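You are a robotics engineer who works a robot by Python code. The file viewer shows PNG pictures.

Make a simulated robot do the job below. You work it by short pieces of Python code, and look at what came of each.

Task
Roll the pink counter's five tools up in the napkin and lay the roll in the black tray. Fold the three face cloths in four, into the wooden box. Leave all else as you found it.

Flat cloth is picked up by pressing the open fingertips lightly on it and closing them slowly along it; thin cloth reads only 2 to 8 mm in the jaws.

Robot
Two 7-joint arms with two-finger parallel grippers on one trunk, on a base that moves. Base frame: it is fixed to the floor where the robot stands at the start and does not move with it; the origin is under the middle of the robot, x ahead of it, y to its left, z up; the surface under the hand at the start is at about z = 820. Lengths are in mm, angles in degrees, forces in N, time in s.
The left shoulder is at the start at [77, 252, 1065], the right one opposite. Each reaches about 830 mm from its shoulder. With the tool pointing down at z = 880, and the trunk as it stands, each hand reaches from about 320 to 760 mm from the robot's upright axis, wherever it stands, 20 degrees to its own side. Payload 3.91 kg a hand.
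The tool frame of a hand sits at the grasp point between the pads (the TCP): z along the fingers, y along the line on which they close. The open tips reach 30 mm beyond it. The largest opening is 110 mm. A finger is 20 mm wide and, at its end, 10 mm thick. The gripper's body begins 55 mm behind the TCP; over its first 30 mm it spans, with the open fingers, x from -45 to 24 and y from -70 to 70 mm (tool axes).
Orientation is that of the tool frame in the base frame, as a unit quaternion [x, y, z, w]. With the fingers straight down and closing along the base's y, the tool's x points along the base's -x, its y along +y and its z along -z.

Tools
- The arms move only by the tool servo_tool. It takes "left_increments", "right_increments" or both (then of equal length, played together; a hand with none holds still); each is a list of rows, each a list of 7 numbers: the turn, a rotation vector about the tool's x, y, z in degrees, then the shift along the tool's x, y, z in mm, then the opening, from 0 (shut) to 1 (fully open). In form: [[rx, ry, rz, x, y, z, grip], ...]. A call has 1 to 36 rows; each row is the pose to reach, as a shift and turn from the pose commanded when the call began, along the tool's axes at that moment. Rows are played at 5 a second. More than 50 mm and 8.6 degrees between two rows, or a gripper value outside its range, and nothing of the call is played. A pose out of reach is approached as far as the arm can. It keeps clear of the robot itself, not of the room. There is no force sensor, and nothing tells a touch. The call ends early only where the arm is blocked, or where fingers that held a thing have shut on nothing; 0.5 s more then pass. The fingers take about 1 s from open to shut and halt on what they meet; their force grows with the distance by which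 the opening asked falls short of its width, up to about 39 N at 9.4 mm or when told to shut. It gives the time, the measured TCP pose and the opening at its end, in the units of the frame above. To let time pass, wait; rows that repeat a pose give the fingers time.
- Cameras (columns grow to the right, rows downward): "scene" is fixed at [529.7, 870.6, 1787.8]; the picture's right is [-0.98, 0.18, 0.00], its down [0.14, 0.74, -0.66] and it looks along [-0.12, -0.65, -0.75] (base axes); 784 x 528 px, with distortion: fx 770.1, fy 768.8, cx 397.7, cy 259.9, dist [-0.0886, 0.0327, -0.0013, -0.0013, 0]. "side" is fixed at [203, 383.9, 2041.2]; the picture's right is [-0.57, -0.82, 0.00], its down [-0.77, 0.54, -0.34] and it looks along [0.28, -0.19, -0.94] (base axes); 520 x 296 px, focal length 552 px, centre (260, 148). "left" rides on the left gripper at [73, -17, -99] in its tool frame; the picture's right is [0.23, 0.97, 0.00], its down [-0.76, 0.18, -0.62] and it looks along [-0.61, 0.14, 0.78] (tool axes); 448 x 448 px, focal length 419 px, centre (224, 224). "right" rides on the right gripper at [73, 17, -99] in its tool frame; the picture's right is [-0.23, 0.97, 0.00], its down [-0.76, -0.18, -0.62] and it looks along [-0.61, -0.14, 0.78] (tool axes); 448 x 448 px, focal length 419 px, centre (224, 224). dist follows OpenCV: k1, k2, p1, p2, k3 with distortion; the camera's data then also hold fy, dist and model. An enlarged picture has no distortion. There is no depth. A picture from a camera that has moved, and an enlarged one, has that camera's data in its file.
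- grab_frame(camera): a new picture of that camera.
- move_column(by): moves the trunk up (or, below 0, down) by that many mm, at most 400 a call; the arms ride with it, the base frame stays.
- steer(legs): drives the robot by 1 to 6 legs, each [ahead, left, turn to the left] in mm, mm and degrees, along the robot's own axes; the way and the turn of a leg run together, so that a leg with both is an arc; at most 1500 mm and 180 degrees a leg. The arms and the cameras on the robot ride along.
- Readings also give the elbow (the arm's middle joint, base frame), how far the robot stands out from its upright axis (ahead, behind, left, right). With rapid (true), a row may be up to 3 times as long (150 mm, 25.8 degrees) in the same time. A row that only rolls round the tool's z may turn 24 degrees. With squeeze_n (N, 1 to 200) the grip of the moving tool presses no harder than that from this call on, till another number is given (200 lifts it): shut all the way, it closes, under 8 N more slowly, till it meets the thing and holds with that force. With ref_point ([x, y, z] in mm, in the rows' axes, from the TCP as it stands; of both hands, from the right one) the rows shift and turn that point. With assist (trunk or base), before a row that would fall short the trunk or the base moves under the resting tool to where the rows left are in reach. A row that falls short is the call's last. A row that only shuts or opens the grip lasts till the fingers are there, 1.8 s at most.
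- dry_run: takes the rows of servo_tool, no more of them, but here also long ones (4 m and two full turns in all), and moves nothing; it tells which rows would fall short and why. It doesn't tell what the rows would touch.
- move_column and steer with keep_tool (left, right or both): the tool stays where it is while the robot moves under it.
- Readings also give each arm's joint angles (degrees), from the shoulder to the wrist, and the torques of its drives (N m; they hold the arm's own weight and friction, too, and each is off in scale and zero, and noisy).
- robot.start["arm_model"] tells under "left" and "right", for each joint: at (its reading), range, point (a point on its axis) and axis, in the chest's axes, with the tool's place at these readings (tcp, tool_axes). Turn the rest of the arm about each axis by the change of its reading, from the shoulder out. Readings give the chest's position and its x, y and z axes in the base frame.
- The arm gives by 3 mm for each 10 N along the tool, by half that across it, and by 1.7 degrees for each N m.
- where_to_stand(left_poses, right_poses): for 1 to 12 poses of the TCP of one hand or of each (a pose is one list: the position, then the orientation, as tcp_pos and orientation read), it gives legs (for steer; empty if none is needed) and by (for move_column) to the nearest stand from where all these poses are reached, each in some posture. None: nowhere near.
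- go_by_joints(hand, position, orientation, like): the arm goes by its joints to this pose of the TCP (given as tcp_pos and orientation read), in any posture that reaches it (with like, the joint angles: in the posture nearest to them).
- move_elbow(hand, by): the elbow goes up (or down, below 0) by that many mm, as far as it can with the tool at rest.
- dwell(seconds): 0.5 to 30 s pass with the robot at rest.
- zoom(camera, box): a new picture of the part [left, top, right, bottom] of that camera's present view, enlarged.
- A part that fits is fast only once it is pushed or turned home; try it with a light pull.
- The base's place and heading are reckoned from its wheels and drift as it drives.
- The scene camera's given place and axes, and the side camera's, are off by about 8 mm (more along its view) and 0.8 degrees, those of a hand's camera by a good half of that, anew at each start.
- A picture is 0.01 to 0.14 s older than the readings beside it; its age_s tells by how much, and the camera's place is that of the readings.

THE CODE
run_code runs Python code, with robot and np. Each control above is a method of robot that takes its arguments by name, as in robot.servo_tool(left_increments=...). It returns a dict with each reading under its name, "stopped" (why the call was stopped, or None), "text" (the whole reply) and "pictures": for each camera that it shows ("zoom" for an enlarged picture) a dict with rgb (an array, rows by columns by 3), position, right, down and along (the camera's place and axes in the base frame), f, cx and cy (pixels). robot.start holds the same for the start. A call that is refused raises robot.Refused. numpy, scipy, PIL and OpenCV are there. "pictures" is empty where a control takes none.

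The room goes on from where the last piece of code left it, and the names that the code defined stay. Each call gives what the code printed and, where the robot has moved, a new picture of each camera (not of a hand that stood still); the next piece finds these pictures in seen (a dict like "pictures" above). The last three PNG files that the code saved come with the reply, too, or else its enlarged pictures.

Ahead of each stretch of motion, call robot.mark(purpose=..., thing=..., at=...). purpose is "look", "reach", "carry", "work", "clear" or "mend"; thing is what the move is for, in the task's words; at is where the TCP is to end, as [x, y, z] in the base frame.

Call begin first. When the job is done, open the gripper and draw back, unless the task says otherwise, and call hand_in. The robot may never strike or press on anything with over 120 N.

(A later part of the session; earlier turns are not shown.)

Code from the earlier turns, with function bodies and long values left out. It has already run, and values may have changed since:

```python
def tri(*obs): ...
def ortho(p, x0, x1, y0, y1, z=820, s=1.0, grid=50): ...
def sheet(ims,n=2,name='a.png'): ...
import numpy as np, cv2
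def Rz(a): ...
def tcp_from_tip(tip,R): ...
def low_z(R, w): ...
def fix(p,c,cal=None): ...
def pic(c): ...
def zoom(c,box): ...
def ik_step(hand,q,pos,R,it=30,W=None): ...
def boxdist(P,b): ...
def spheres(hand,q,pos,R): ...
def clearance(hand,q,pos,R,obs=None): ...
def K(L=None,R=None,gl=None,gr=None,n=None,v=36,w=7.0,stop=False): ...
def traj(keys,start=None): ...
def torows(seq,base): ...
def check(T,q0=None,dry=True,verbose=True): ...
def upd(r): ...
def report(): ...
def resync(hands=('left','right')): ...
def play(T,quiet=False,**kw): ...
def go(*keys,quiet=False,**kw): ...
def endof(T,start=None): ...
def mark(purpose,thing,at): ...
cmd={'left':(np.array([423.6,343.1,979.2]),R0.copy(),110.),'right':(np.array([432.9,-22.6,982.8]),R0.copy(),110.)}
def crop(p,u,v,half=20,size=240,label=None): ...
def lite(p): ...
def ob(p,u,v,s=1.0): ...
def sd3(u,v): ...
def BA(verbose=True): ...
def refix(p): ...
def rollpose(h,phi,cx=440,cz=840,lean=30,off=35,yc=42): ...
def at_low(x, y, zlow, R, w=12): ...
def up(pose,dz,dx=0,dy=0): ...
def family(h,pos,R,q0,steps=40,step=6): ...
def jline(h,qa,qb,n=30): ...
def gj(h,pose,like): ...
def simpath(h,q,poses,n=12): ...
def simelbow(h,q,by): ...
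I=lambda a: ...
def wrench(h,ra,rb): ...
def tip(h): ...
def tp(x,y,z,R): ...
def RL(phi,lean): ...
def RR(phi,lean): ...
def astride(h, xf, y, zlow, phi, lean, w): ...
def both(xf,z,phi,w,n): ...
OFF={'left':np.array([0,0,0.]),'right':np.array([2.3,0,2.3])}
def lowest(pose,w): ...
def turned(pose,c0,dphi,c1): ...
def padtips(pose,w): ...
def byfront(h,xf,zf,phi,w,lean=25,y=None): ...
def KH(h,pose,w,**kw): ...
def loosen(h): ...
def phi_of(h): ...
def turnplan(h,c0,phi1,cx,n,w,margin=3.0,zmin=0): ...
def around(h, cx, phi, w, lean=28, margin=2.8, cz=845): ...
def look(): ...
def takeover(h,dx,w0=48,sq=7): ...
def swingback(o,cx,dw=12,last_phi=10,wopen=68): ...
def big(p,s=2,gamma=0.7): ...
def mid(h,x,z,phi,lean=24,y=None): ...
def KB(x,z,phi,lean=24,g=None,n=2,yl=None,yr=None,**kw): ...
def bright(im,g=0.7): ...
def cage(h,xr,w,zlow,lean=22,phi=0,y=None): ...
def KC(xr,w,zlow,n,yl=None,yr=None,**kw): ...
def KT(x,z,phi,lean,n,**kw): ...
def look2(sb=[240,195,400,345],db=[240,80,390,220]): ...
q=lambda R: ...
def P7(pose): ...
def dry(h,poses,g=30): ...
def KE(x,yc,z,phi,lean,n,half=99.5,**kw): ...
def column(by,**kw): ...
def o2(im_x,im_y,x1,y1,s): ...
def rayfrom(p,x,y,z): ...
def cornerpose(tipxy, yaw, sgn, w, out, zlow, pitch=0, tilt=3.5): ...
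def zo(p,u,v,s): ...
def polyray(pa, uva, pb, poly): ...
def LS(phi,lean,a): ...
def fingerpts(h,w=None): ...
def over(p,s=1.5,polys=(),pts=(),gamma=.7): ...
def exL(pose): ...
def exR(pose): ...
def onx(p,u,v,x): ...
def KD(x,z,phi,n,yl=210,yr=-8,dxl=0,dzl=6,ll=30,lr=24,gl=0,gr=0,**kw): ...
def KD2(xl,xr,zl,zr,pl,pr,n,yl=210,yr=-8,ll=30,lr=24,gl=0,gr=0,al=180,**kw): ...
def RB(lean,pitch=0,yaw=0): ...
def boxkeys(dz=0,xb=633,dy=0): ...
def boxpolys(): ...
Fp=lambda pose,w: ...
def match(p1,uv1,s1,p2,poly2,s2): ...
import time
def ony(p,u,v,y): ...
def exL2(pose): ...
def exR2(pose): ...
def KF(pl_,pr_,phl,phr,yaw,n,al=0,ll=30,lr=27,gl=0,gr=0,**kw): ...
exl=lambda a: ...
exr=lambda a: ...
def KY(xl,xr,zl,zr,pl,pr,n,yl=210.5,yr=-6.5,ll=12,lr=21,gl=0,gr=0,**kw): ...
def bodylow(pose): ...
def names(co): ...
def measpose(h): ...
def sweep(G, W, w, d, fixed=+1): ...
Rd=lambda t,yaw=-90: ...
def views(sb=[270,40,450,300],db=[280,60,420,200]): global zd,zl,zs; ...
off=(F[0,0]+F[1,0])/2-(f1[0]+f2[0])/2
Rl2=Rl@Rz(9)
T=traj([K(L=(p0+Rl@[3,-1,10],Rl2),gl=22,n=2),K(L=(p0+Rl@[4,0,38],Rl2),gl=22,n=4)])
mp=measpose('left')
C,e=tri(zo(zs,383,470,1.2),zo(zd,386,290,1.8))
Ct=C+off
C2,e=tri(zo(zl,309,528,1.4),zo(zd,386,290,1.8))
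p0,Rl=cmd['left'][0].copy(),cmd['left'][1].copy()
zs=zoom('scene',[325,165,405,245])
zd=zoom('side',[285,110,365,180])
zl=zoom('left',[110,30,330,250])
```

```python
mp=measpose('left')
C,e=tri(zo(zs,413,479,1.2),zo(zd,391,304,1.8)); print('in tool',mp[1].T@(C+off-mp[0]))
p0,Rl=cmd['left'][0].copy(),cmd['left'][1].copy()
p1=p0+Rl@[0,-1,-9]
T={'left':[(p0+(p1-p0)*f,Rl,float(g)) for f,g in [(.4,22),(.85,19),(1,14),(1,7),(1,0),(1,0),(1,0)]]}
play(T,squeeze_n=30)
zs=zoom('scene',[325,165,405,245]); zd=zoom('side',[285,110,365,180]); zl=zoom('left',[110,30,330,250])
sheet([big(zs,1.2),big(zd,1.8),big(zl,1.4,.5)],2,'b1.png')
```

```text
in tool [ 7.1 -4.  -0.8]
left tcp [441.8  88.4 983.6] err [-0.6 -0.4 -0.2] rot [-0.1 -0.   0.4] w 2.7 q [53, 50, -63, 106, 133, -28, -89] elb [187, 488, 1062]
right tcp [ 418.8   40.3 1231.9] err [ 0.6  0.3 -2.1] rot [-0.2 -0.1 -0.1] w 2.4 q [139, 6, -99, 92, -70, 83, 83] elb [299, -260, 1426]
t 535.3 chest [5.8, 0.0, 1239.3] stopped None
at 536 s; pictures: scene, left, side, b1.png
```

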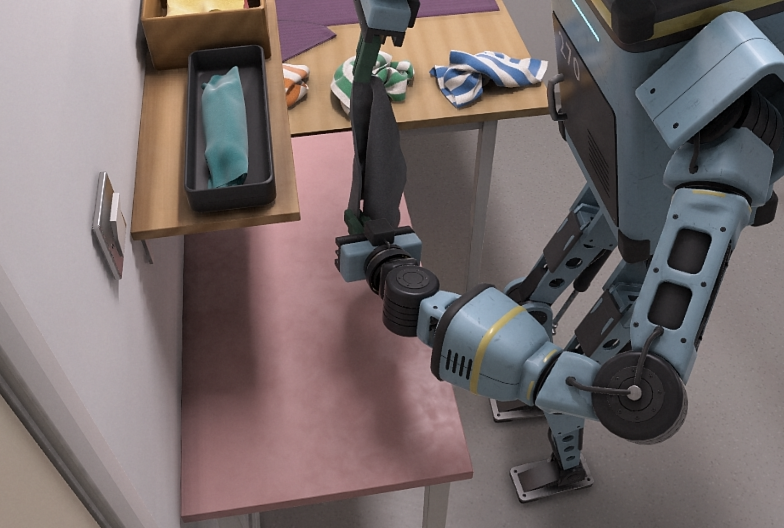

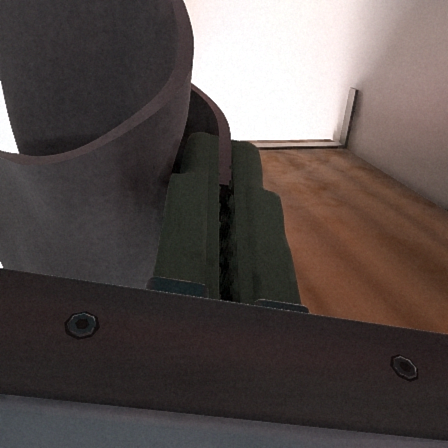

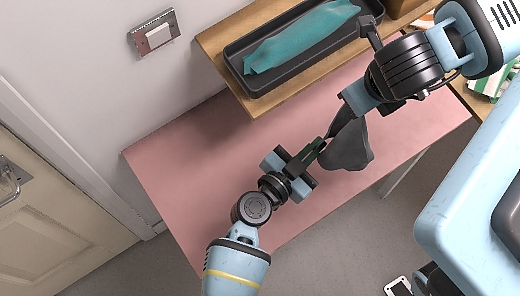

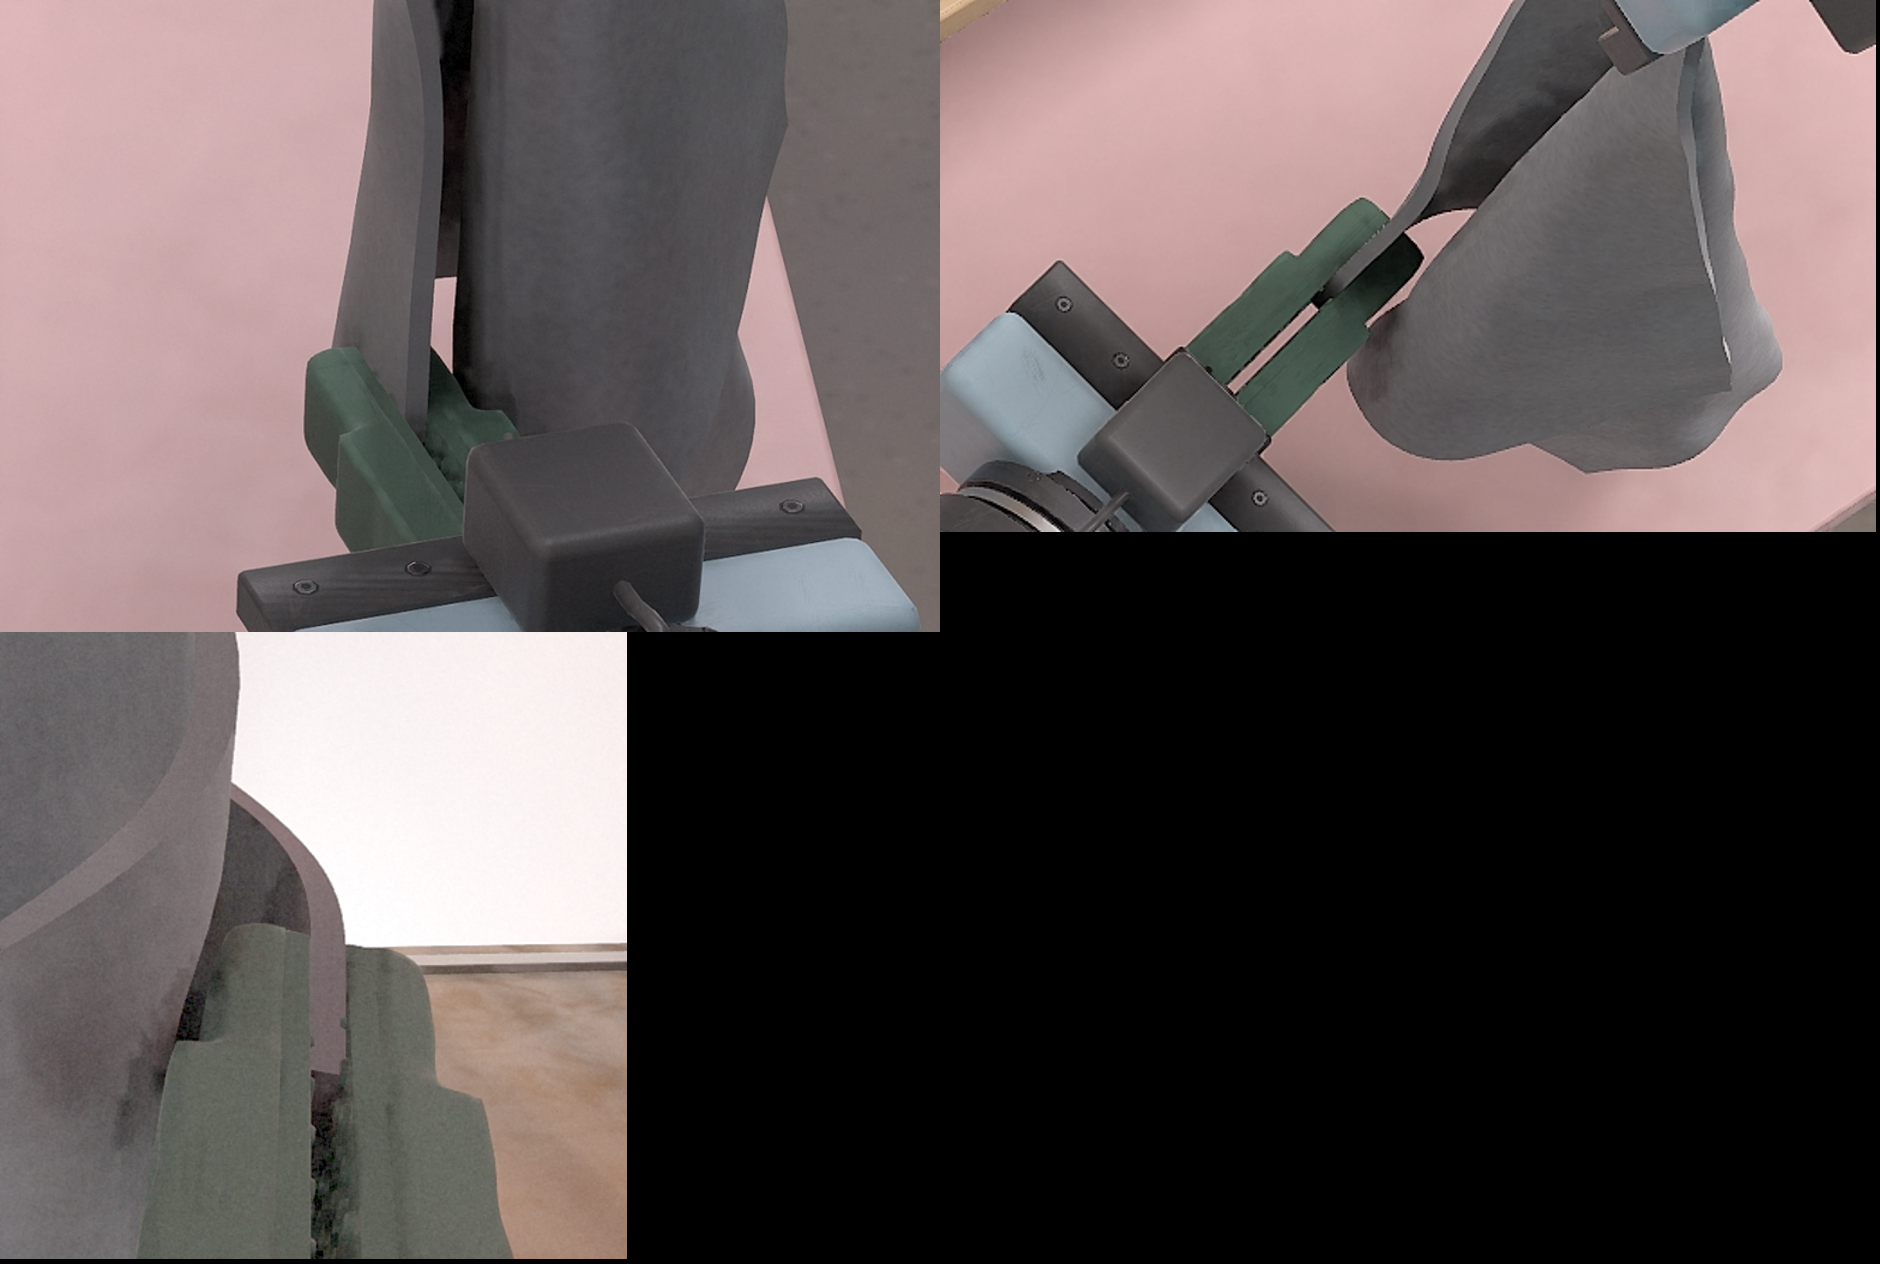

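```python
print(np.linalg.norm(tip('left')-tip('right')+OFF['right']))
keys=[K(L=tp(432,112,996,Rz(9)@LS(0,66,0)),R=tp(416,30,1195,Rz(-66)@RR(0,16)),gl=0,gr=0,n=5),
      K(L=tp(398,170,1032,Rz(5)@LS(0,46,0)),R=tp(392,12,1168,Rz(-36)@RR(0,18)),gl=0,gr=0,n=6),
      KY(345,345,1095,1095,0,0,9,yl=210,yr=-7,ll=14,lr=21)]
T=traj(keys)
dist=[np.linalg.norm(l[0]+30*l[1][:,2]-(r[0]+30*r[1][:,2])+OFF['right']) for l,r in zip(T['left'],T['right'])]
print(np.round(dist))
check(T)
T2=traj(keys+[KY(318,318,1074,1074,-1,-1,4),KY(304,304,1022,1022,0,0,4),KY(344,344,1008,1008,-7,-7,3),KY(434,434,996,996,-24,-24,4),KY(505,505,922,922,-35,-28,5)])
check(T2,dry=False)
```

```text
226.85948038244226
[224. 221. 219. 216. 214. 212. 210. 209. 209. 208. 207. 205. 203. 202. 202. 204. 207. 211. 214. 217.]
left 20 rows; ikerr 0.1 q [107, 62, -79, 129, 105, -87, -21] elbow [206, 533, 1250] {'shelf': (48, 'body', 5)}
right 20 rows; ikerr 0.1 q [117, 30, -92, 121, -77, 67, 0] elbow [320, -393, 1305] {}
dry: every row is in reach
left 40 rows; ikerr 0.2 q [84, 56, -92, 118, 42, -55, -18] elbow [223, 512, 1164] {'shelf': (43, 'body', 37)}
right 40 rows; ikerr 0.2 q [101, 25, -110, 105, -128, 48, 2] elbow [338, -366, 1212] {'shelf': (23, 'body', 38), 'tray': (57, 'body', 38)}
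at 536 s; pictures: scene, side
```

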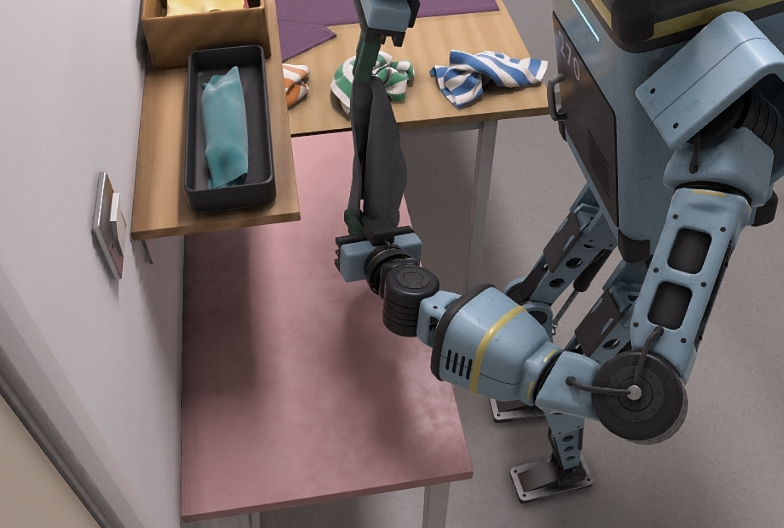

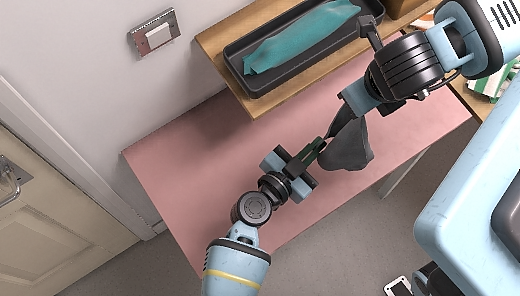

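```python
mark('work','grey face cloth',tuple(T['left'][-1][0]))
play(T)
time.sleep(1.5)
zs=zoom('scene',[300,60,520,320]); zd=zoom('side',[240,100,440,260]); zl=pic('left'); zr=pic('right')
sheet([big(zs,1.2),big(zd,1.8),big(zl,1.4,.6),big(zr,1.4,.6)],2,'b1.png')
```

```text
left tcp [ 344.1  215.8 1123.7] err [-0.9 -1.5 -0.4] rot [ 0.1 -0.   0.3] w 2.7 q [106, 62, -78, 130, 105, -87, -21] elb [207, 532, 1249]
right tcp [ 347.8  -17.5 1123.5] err [ 0.5  0.3 -1.8] rot [ 0.3 -0.1 -0.2] w 2.4 q [117, 30, -92, 121, -78, 67, 0] elb [319, -394, 1306]
t 540.4 chest [5.5, -0.2, 1239.7] stopped None
at 542 s; pictures: scene, right, left, side, b1.png
```

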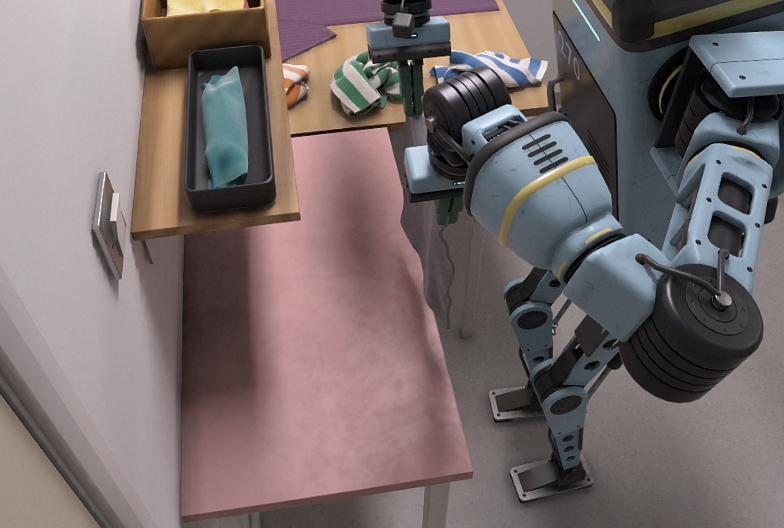

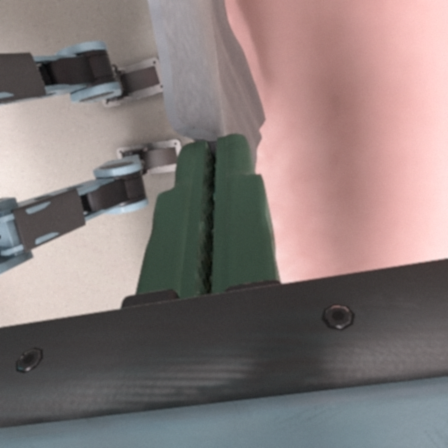

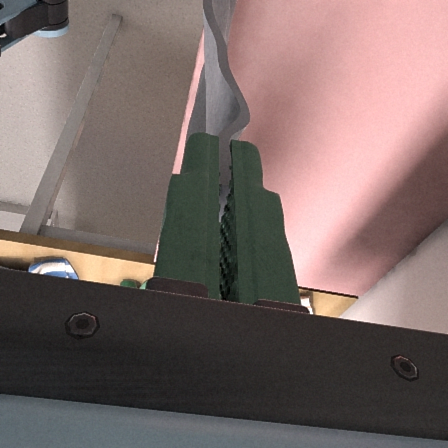

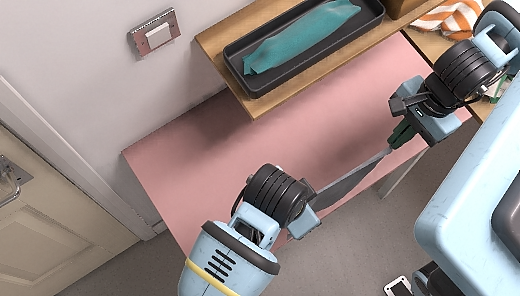

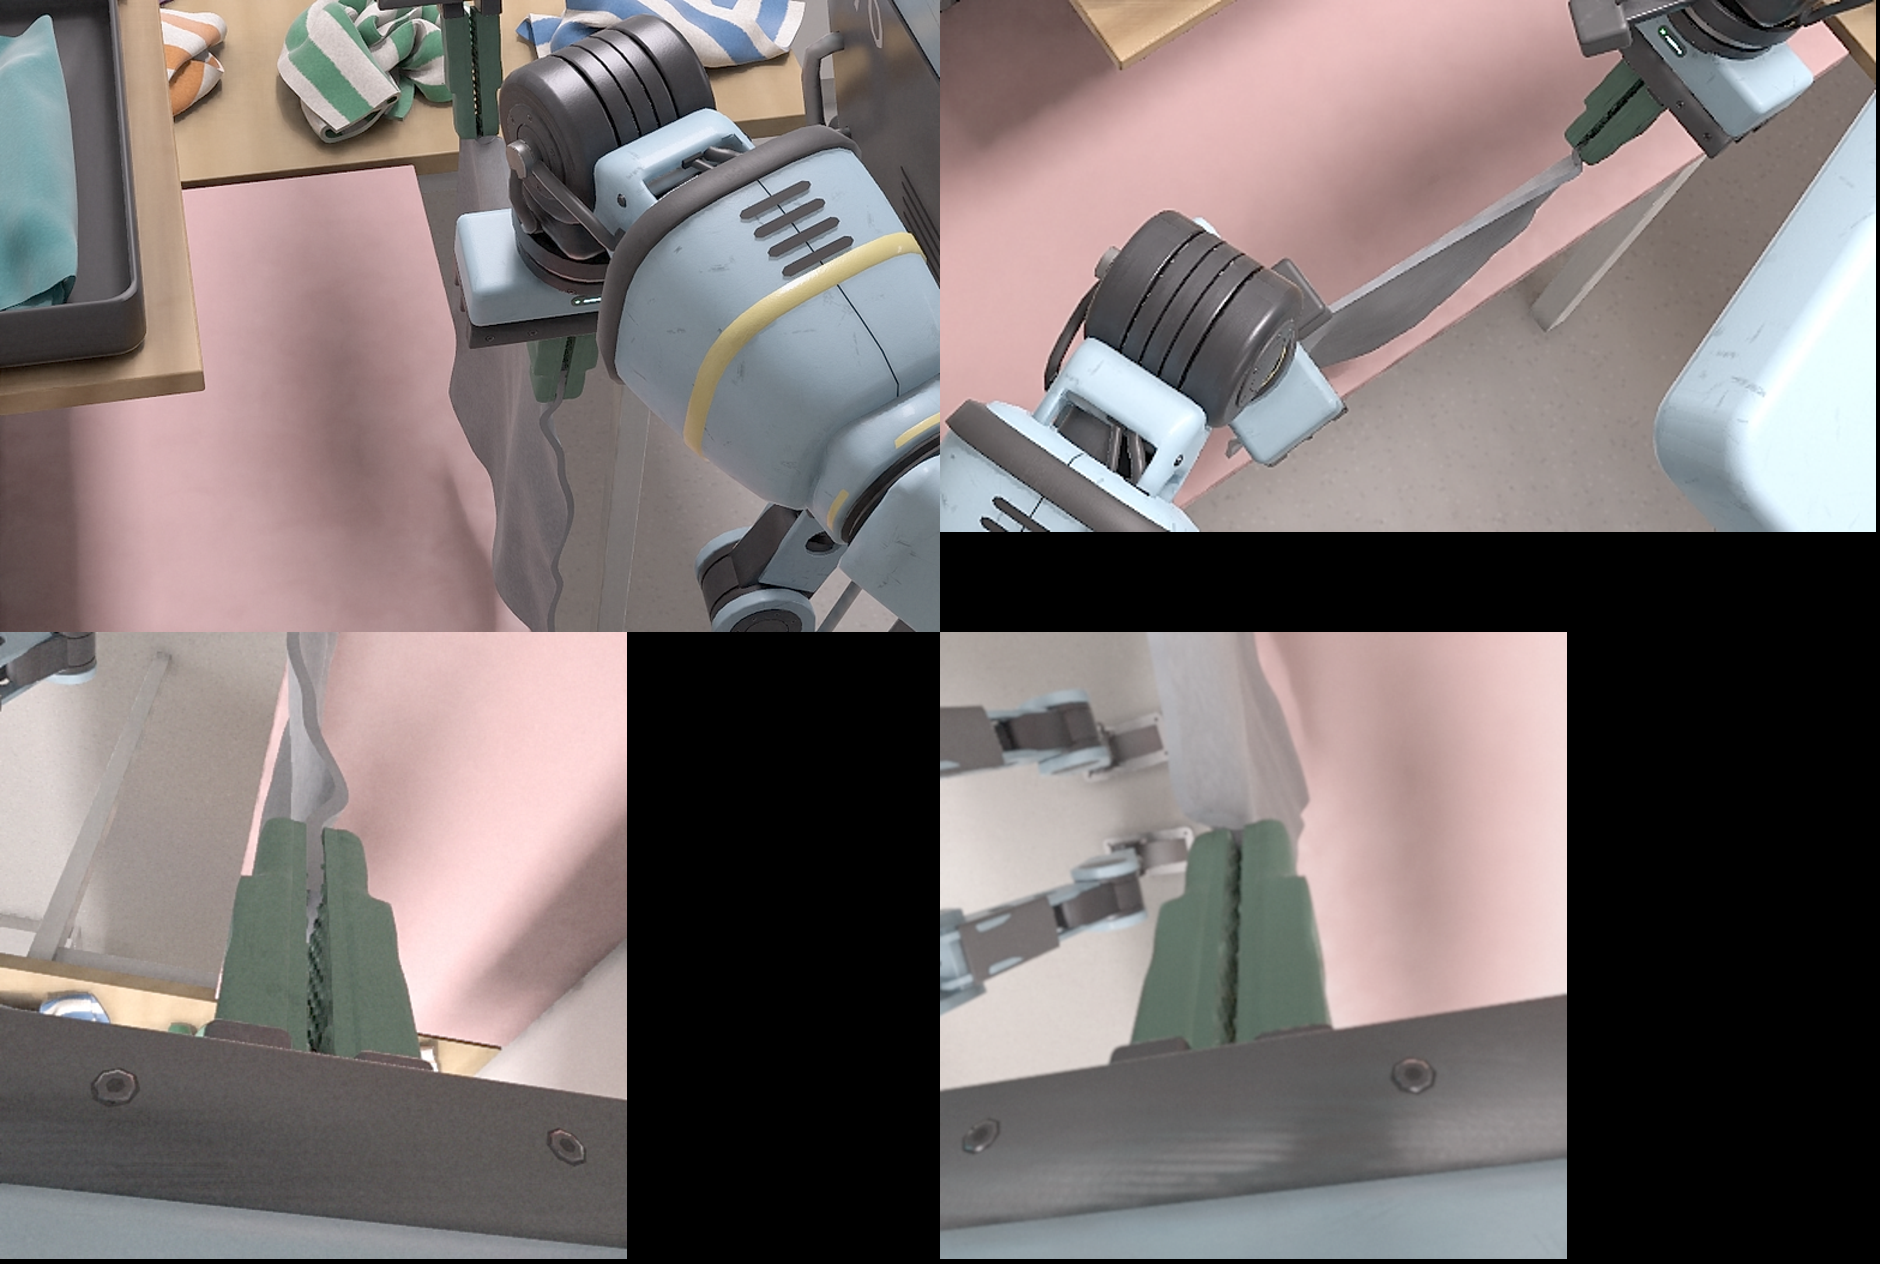

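```python
zd=zoom('side',[305,135,405,215]); big(zd,2.4).save('a1.png')
zr=zoom('right',[100,0,320,220]); big(zr,2).save('a2.png')
zs=zoom('scene',[370,170,480,350]); big(zs,1.5).save('a3.png')
```

```text
at 544 s; pictures: a1.png, a2.png, a3.png
```

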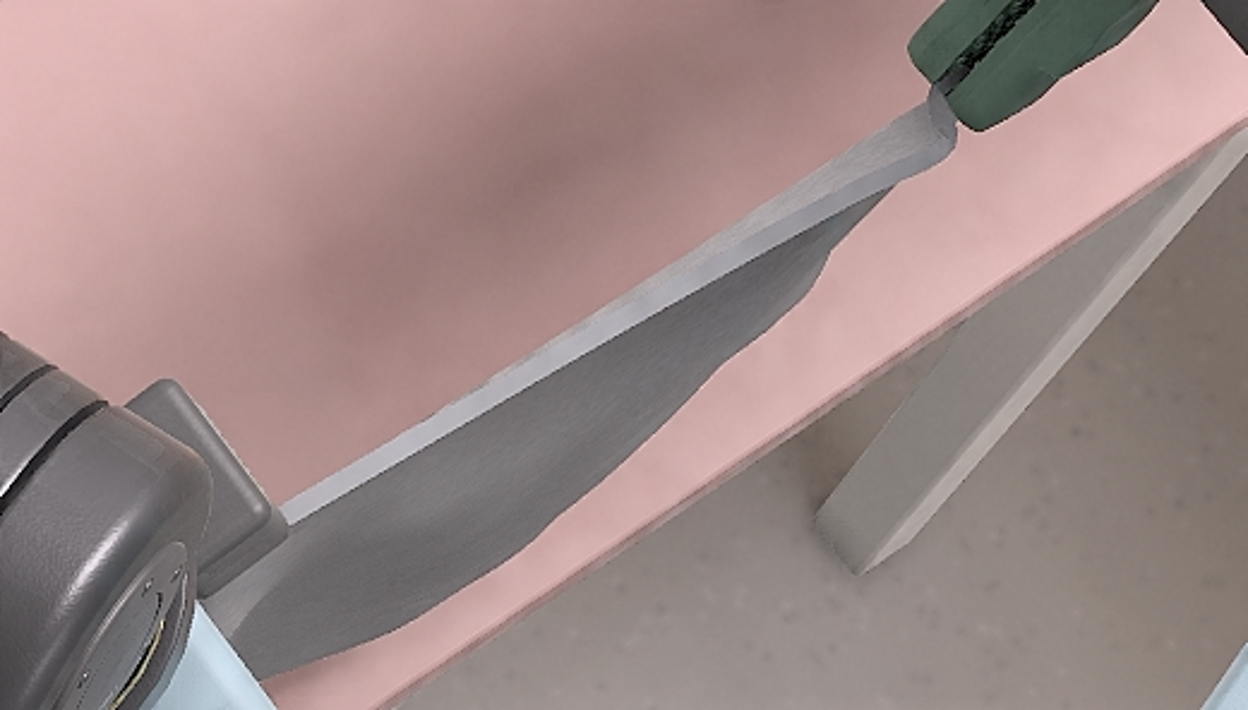

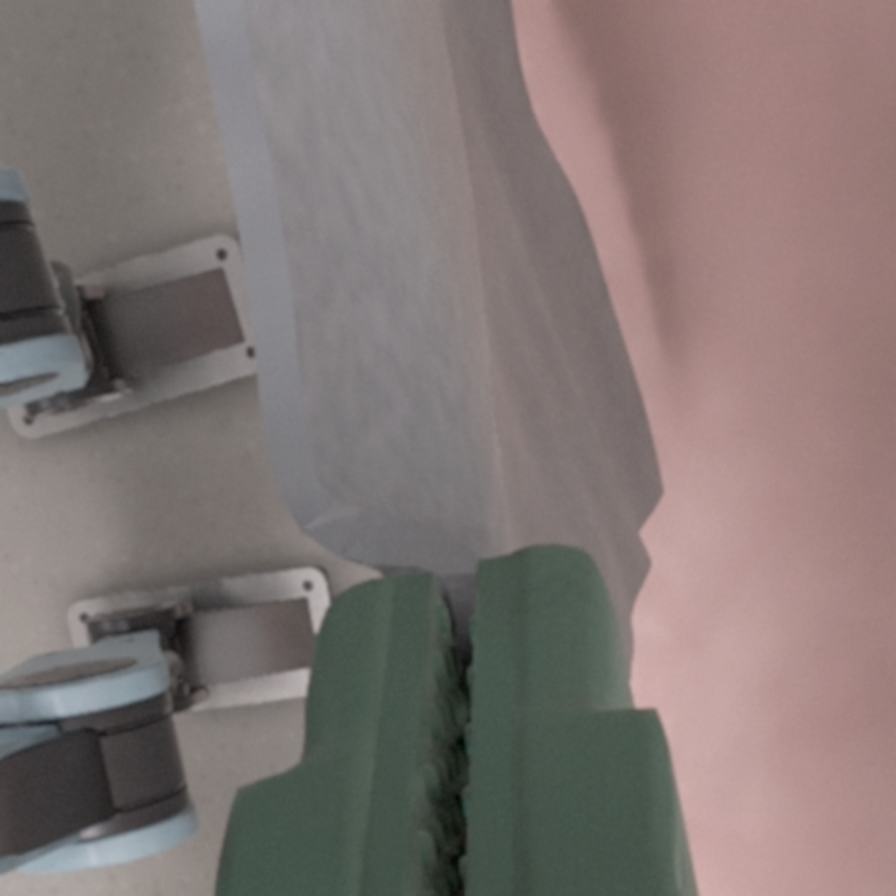

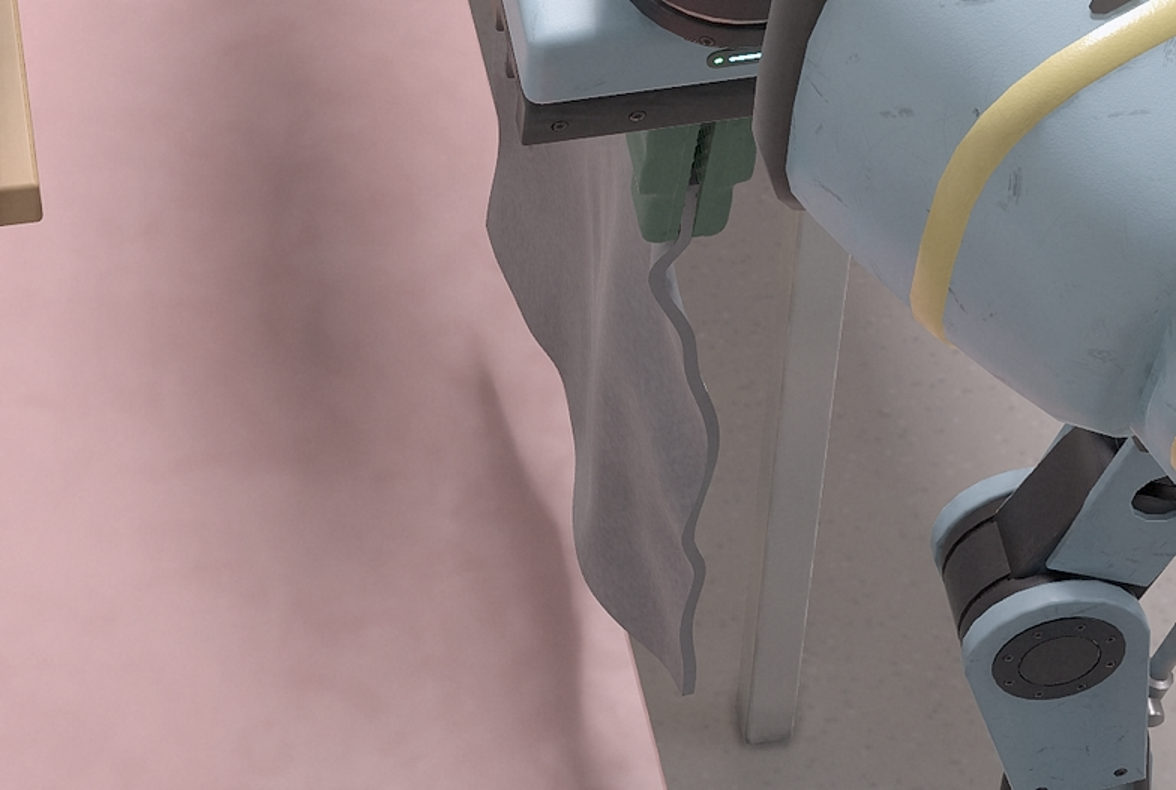

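```python
kw=dict(yl=211,yr=-8,ll=12,lr=27)
keys=[KY(318,318,1074,1074,-1,-1,4,**kw),KY(304,304,1022,1024,0,0,4,**kw),KY(344,344,1008,1010,-7,-7,3,**kw),KY(434,434,996,998,-24,-24,4,**kw),KY(505,505,922,924,-35,-32,6,**kw)]
T=traj(keys); check(T)
```

```text
left 21 rows; ikerr 0.2 q [83, 56, -91, 118, 42, -55, -19] elbow [221, 512, 1162] {'shelf': (43, 'body', 17)}
right 21 rows; ikerr 0.2 q [97, 29, -107, 107, -137, 43, 2] elbow [326, -390, 1192] {'shelf': (28, 'body', 17)}
dry: every row is in reach
at 544 s; pictures: scene, side
```

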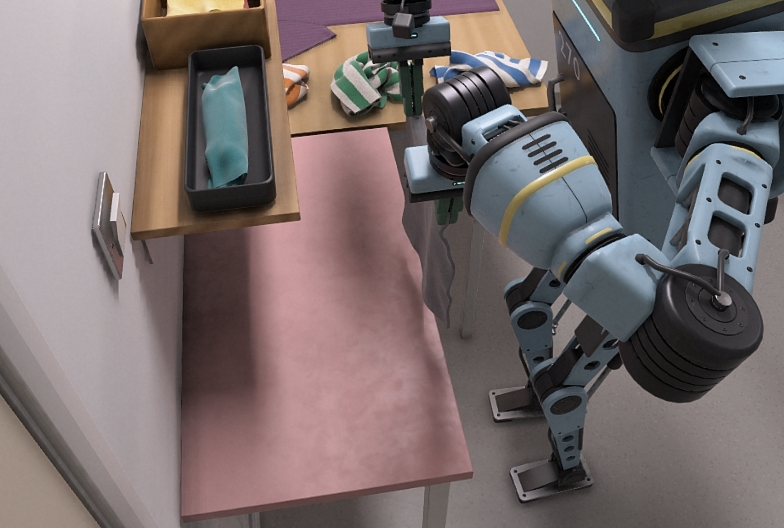

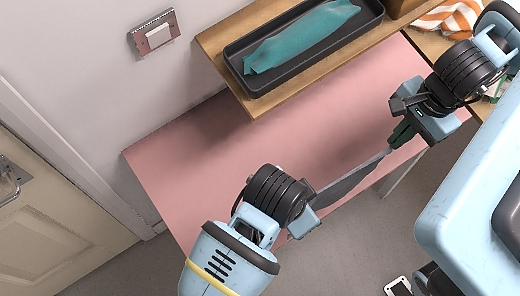

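```python
mark('work','grey face cloth',tuple(T['left'][-1][0]))
play(T)
zd=zoom('side',[225,75,400,240]); ortho(zd,320,560,-80,280,824,3,grid=20).save('a1.png')
zs=zoom('scene',[290,190,470,370]); big(zs,1.5).save('a2.png')
big(zd,2.3).save('a3.png')
```

```text
left tcp [487.3 216.8 946.1] err [-0.9 -0.4  0.1] rot [-0.2  0.3 -0. ] w 2.7 q [84, 56, -91, 118, 42, -55, -18] elb [222, 513, 1163]
right tcp [493.7 -21.4 946.6] err [ 0.6  0.2 -2.4] rot [0.2 0.1 0.5] w 2.4 q [96, 29, -107, 107, -136, 43, 1] elb [326, -390, 1188]
t 548.5 chest [5.5, -0.1, 1239.6] stopped None
at 549 s; pictures: scene, right, left, side, a1.png, a2.png, a3.png
```

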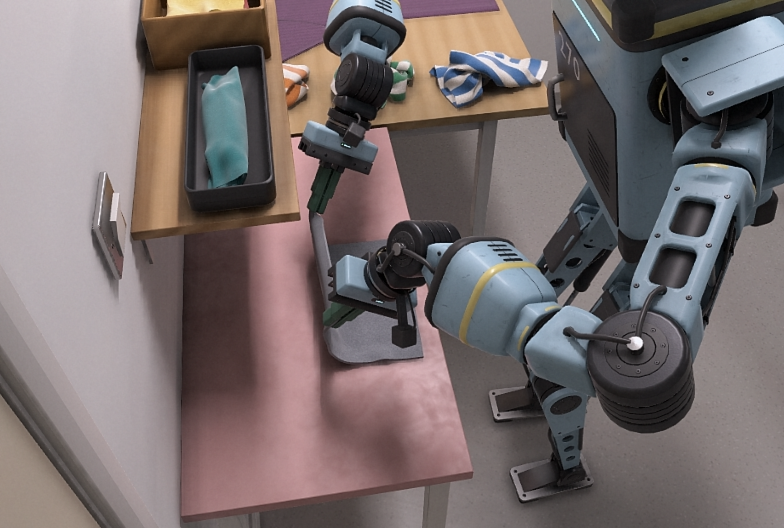

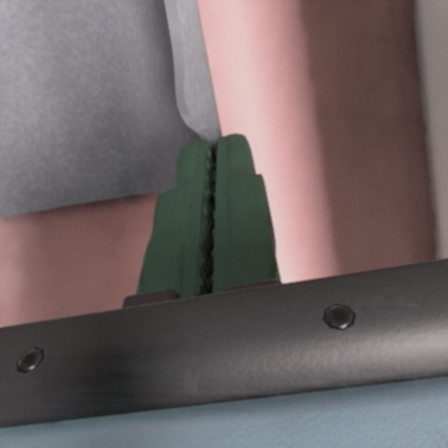

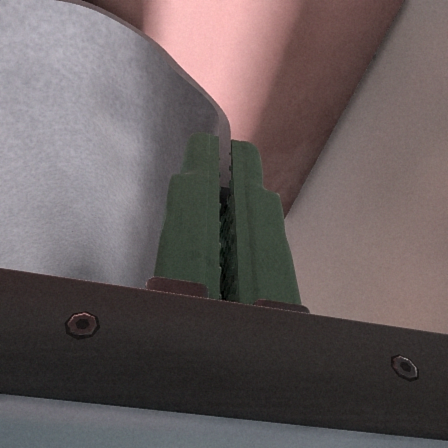

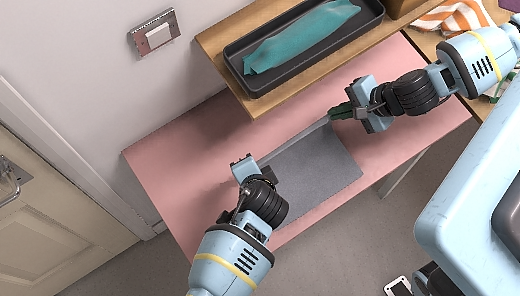

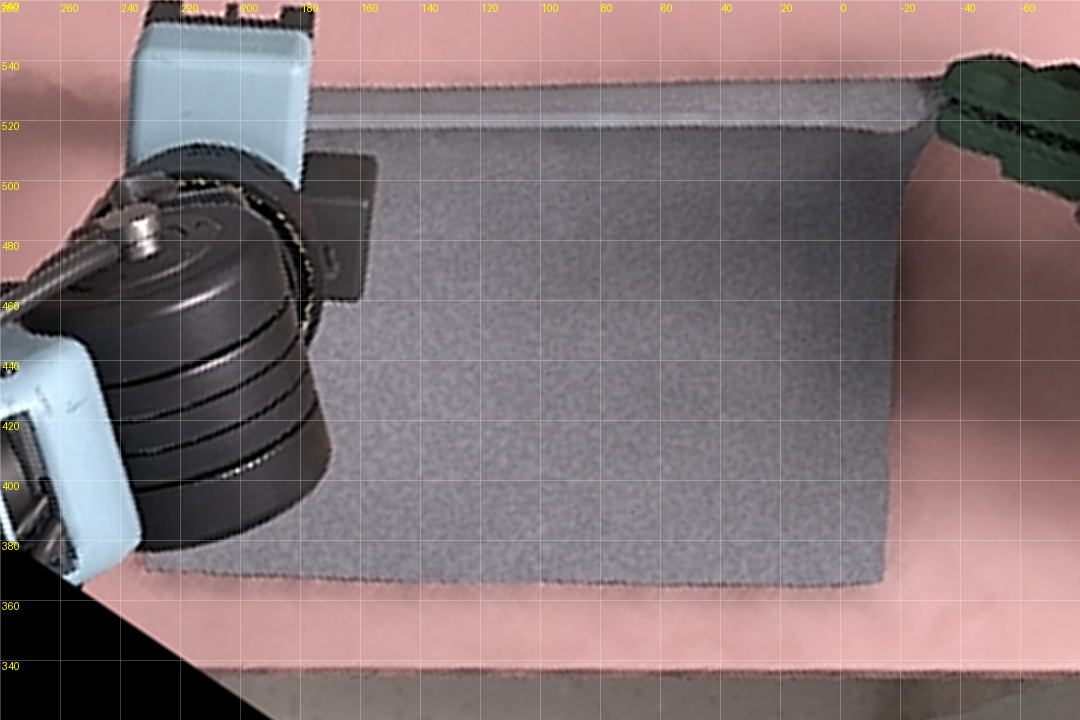

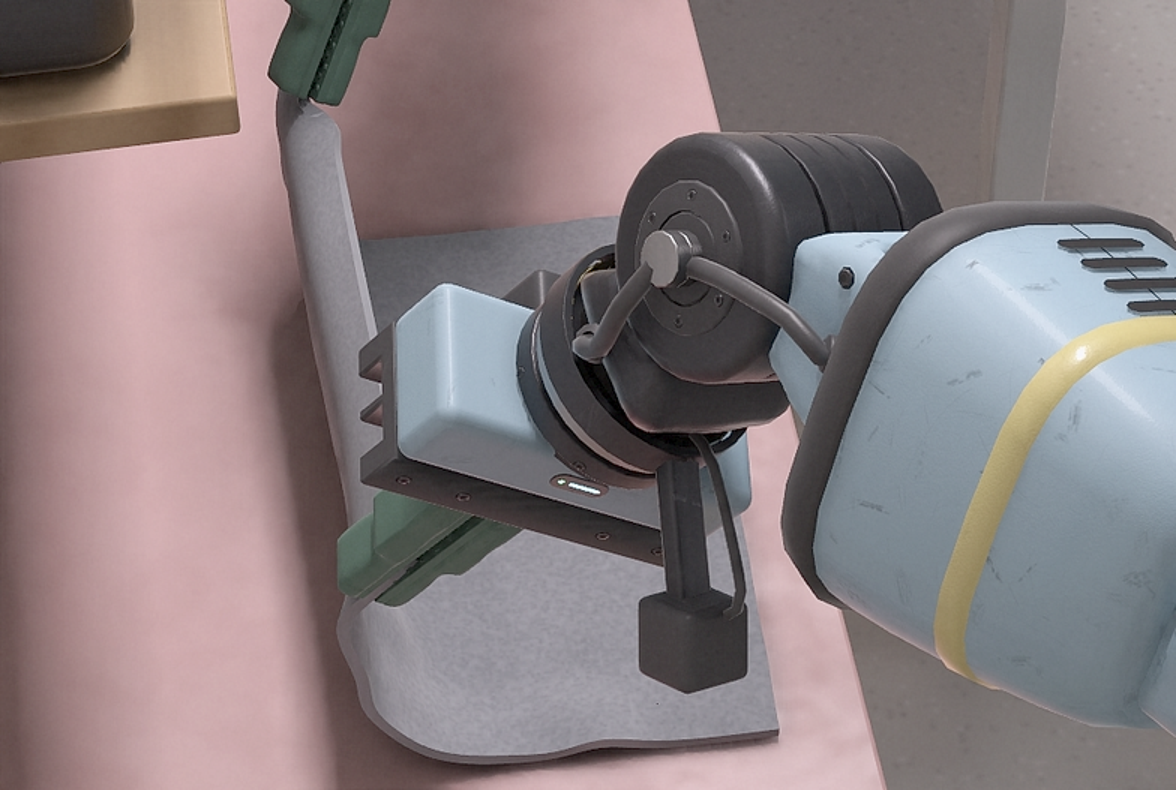

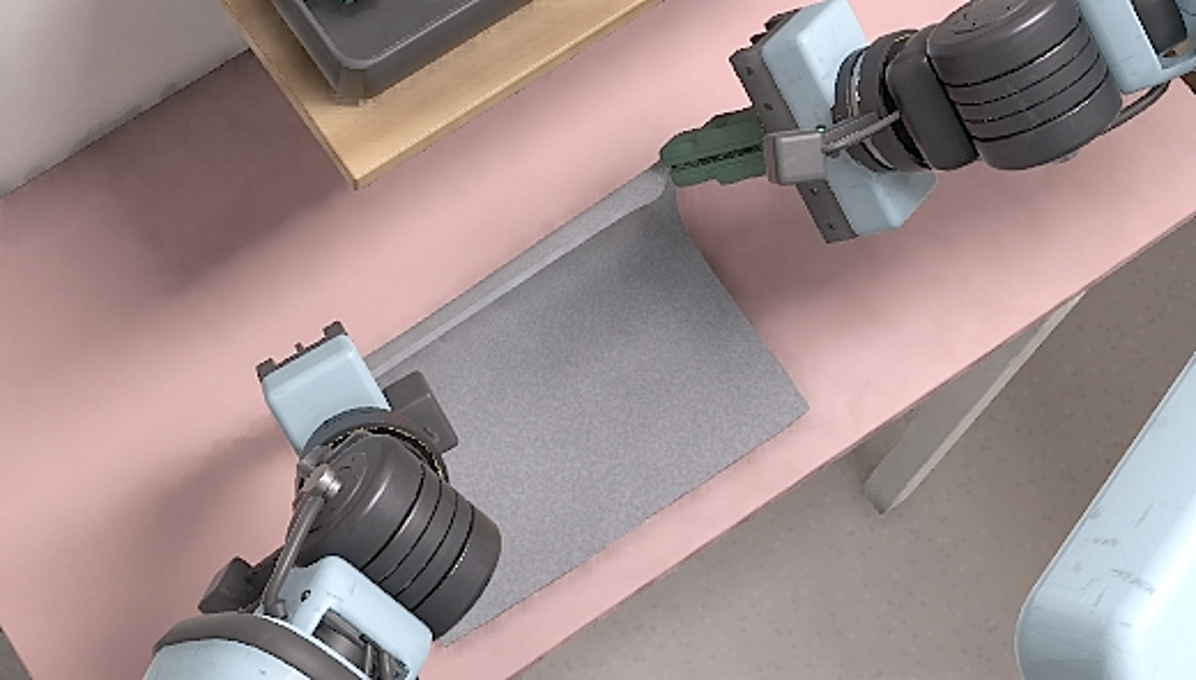

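```python
kw=dict(ll=14,lr=28)
keys=[KF((472,213,920),(468,-6,922),-35,-30,-1,4,**kw),KF((430,217,900),(422,-3,901),-35,-29,-1,4,**kw),KF((398,219,870),(388,-1.5,870),-35,-28,-1,4,**kw),KF((391,220,850),(380.5,-1,850),-35,-28,-1,3,**kw)]
T=traj(keys); check(T)
T2=traj(keys+[KF((391,220,837),(380.5,-1,837),-35,-28,-1,3,**kw)]); check(T2,dry=False)
```

```text
left 15 rows; ikerr 0.2 q [68, 65, -96, 131, 17, -51, -6] elbow [159, 541, 1136] {'shelf': (55, 'body', 0)}
right 15 rows; ikerr 0.2 q [81, 31, -107, 121, -158, 54, 16] elbow [299, -399, 1111] {'shelf': (35, 'body', 0)}
dry: every row is in reach
left 18 rows; ikerr 0.2 q [67, 64, -96, 129, 15, -50, -5] elbow [160, 539, 1129] {'shelf': (55, 'body', 0)}
right 18 rows; ikerr 0.2 q [79, 31, -107, 119, -159, 54, 15] elbow [294, -398, 1101] {'shelf': (35, 'body', 0), 'counter': (52, 'body', 17)}
at 549 s; pictures: scene, side
```

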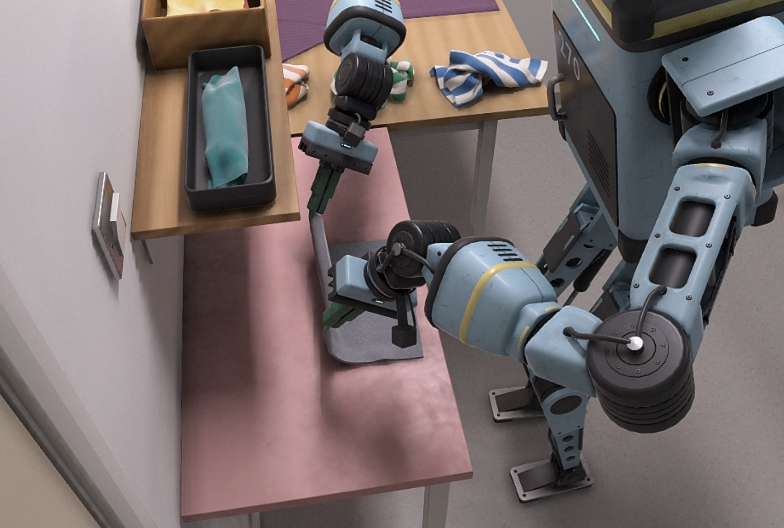

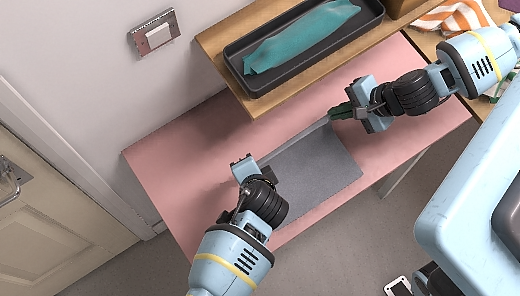

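```python
mark('work','grey face cloth',tuple(T2['left'][-1][0]))
play(T)
zd=zoom('side',[225,95,400,240]); ortho(zd,320,560,-80,280,830,3,grid=20).save('a1.png')
zs=zoom('scene',[310,210,470,380]); 
sheet([big(zs,1.2),big(zd,1.8),big(pic('left'),1.4,.6),big(pic('right'),1.4,.6)],2,'b1.png')
```

```text
left tcp [374.  226.1 874.3] err [-0.4 -1.4  0.5] rot [0.  0.2 0.3] w 2.7 q [67, 65, -95, 131, 18, -52, -6] elb [159, 541, 1133]
right tcp [370.8 -14.6 874. ] err [ 0.7  0.3 -1.7] rot [ 0.1 -0.1  0.2] w 2.4 q [82, 31, -109, 120, -158, 54, 17] elb [302, -397, 1115]
t 551.9 chest [5.8, 0.0, 1239.3] stopped None
at 552 s; pictures: scene, right, left, side, a1.png, b1.png
```

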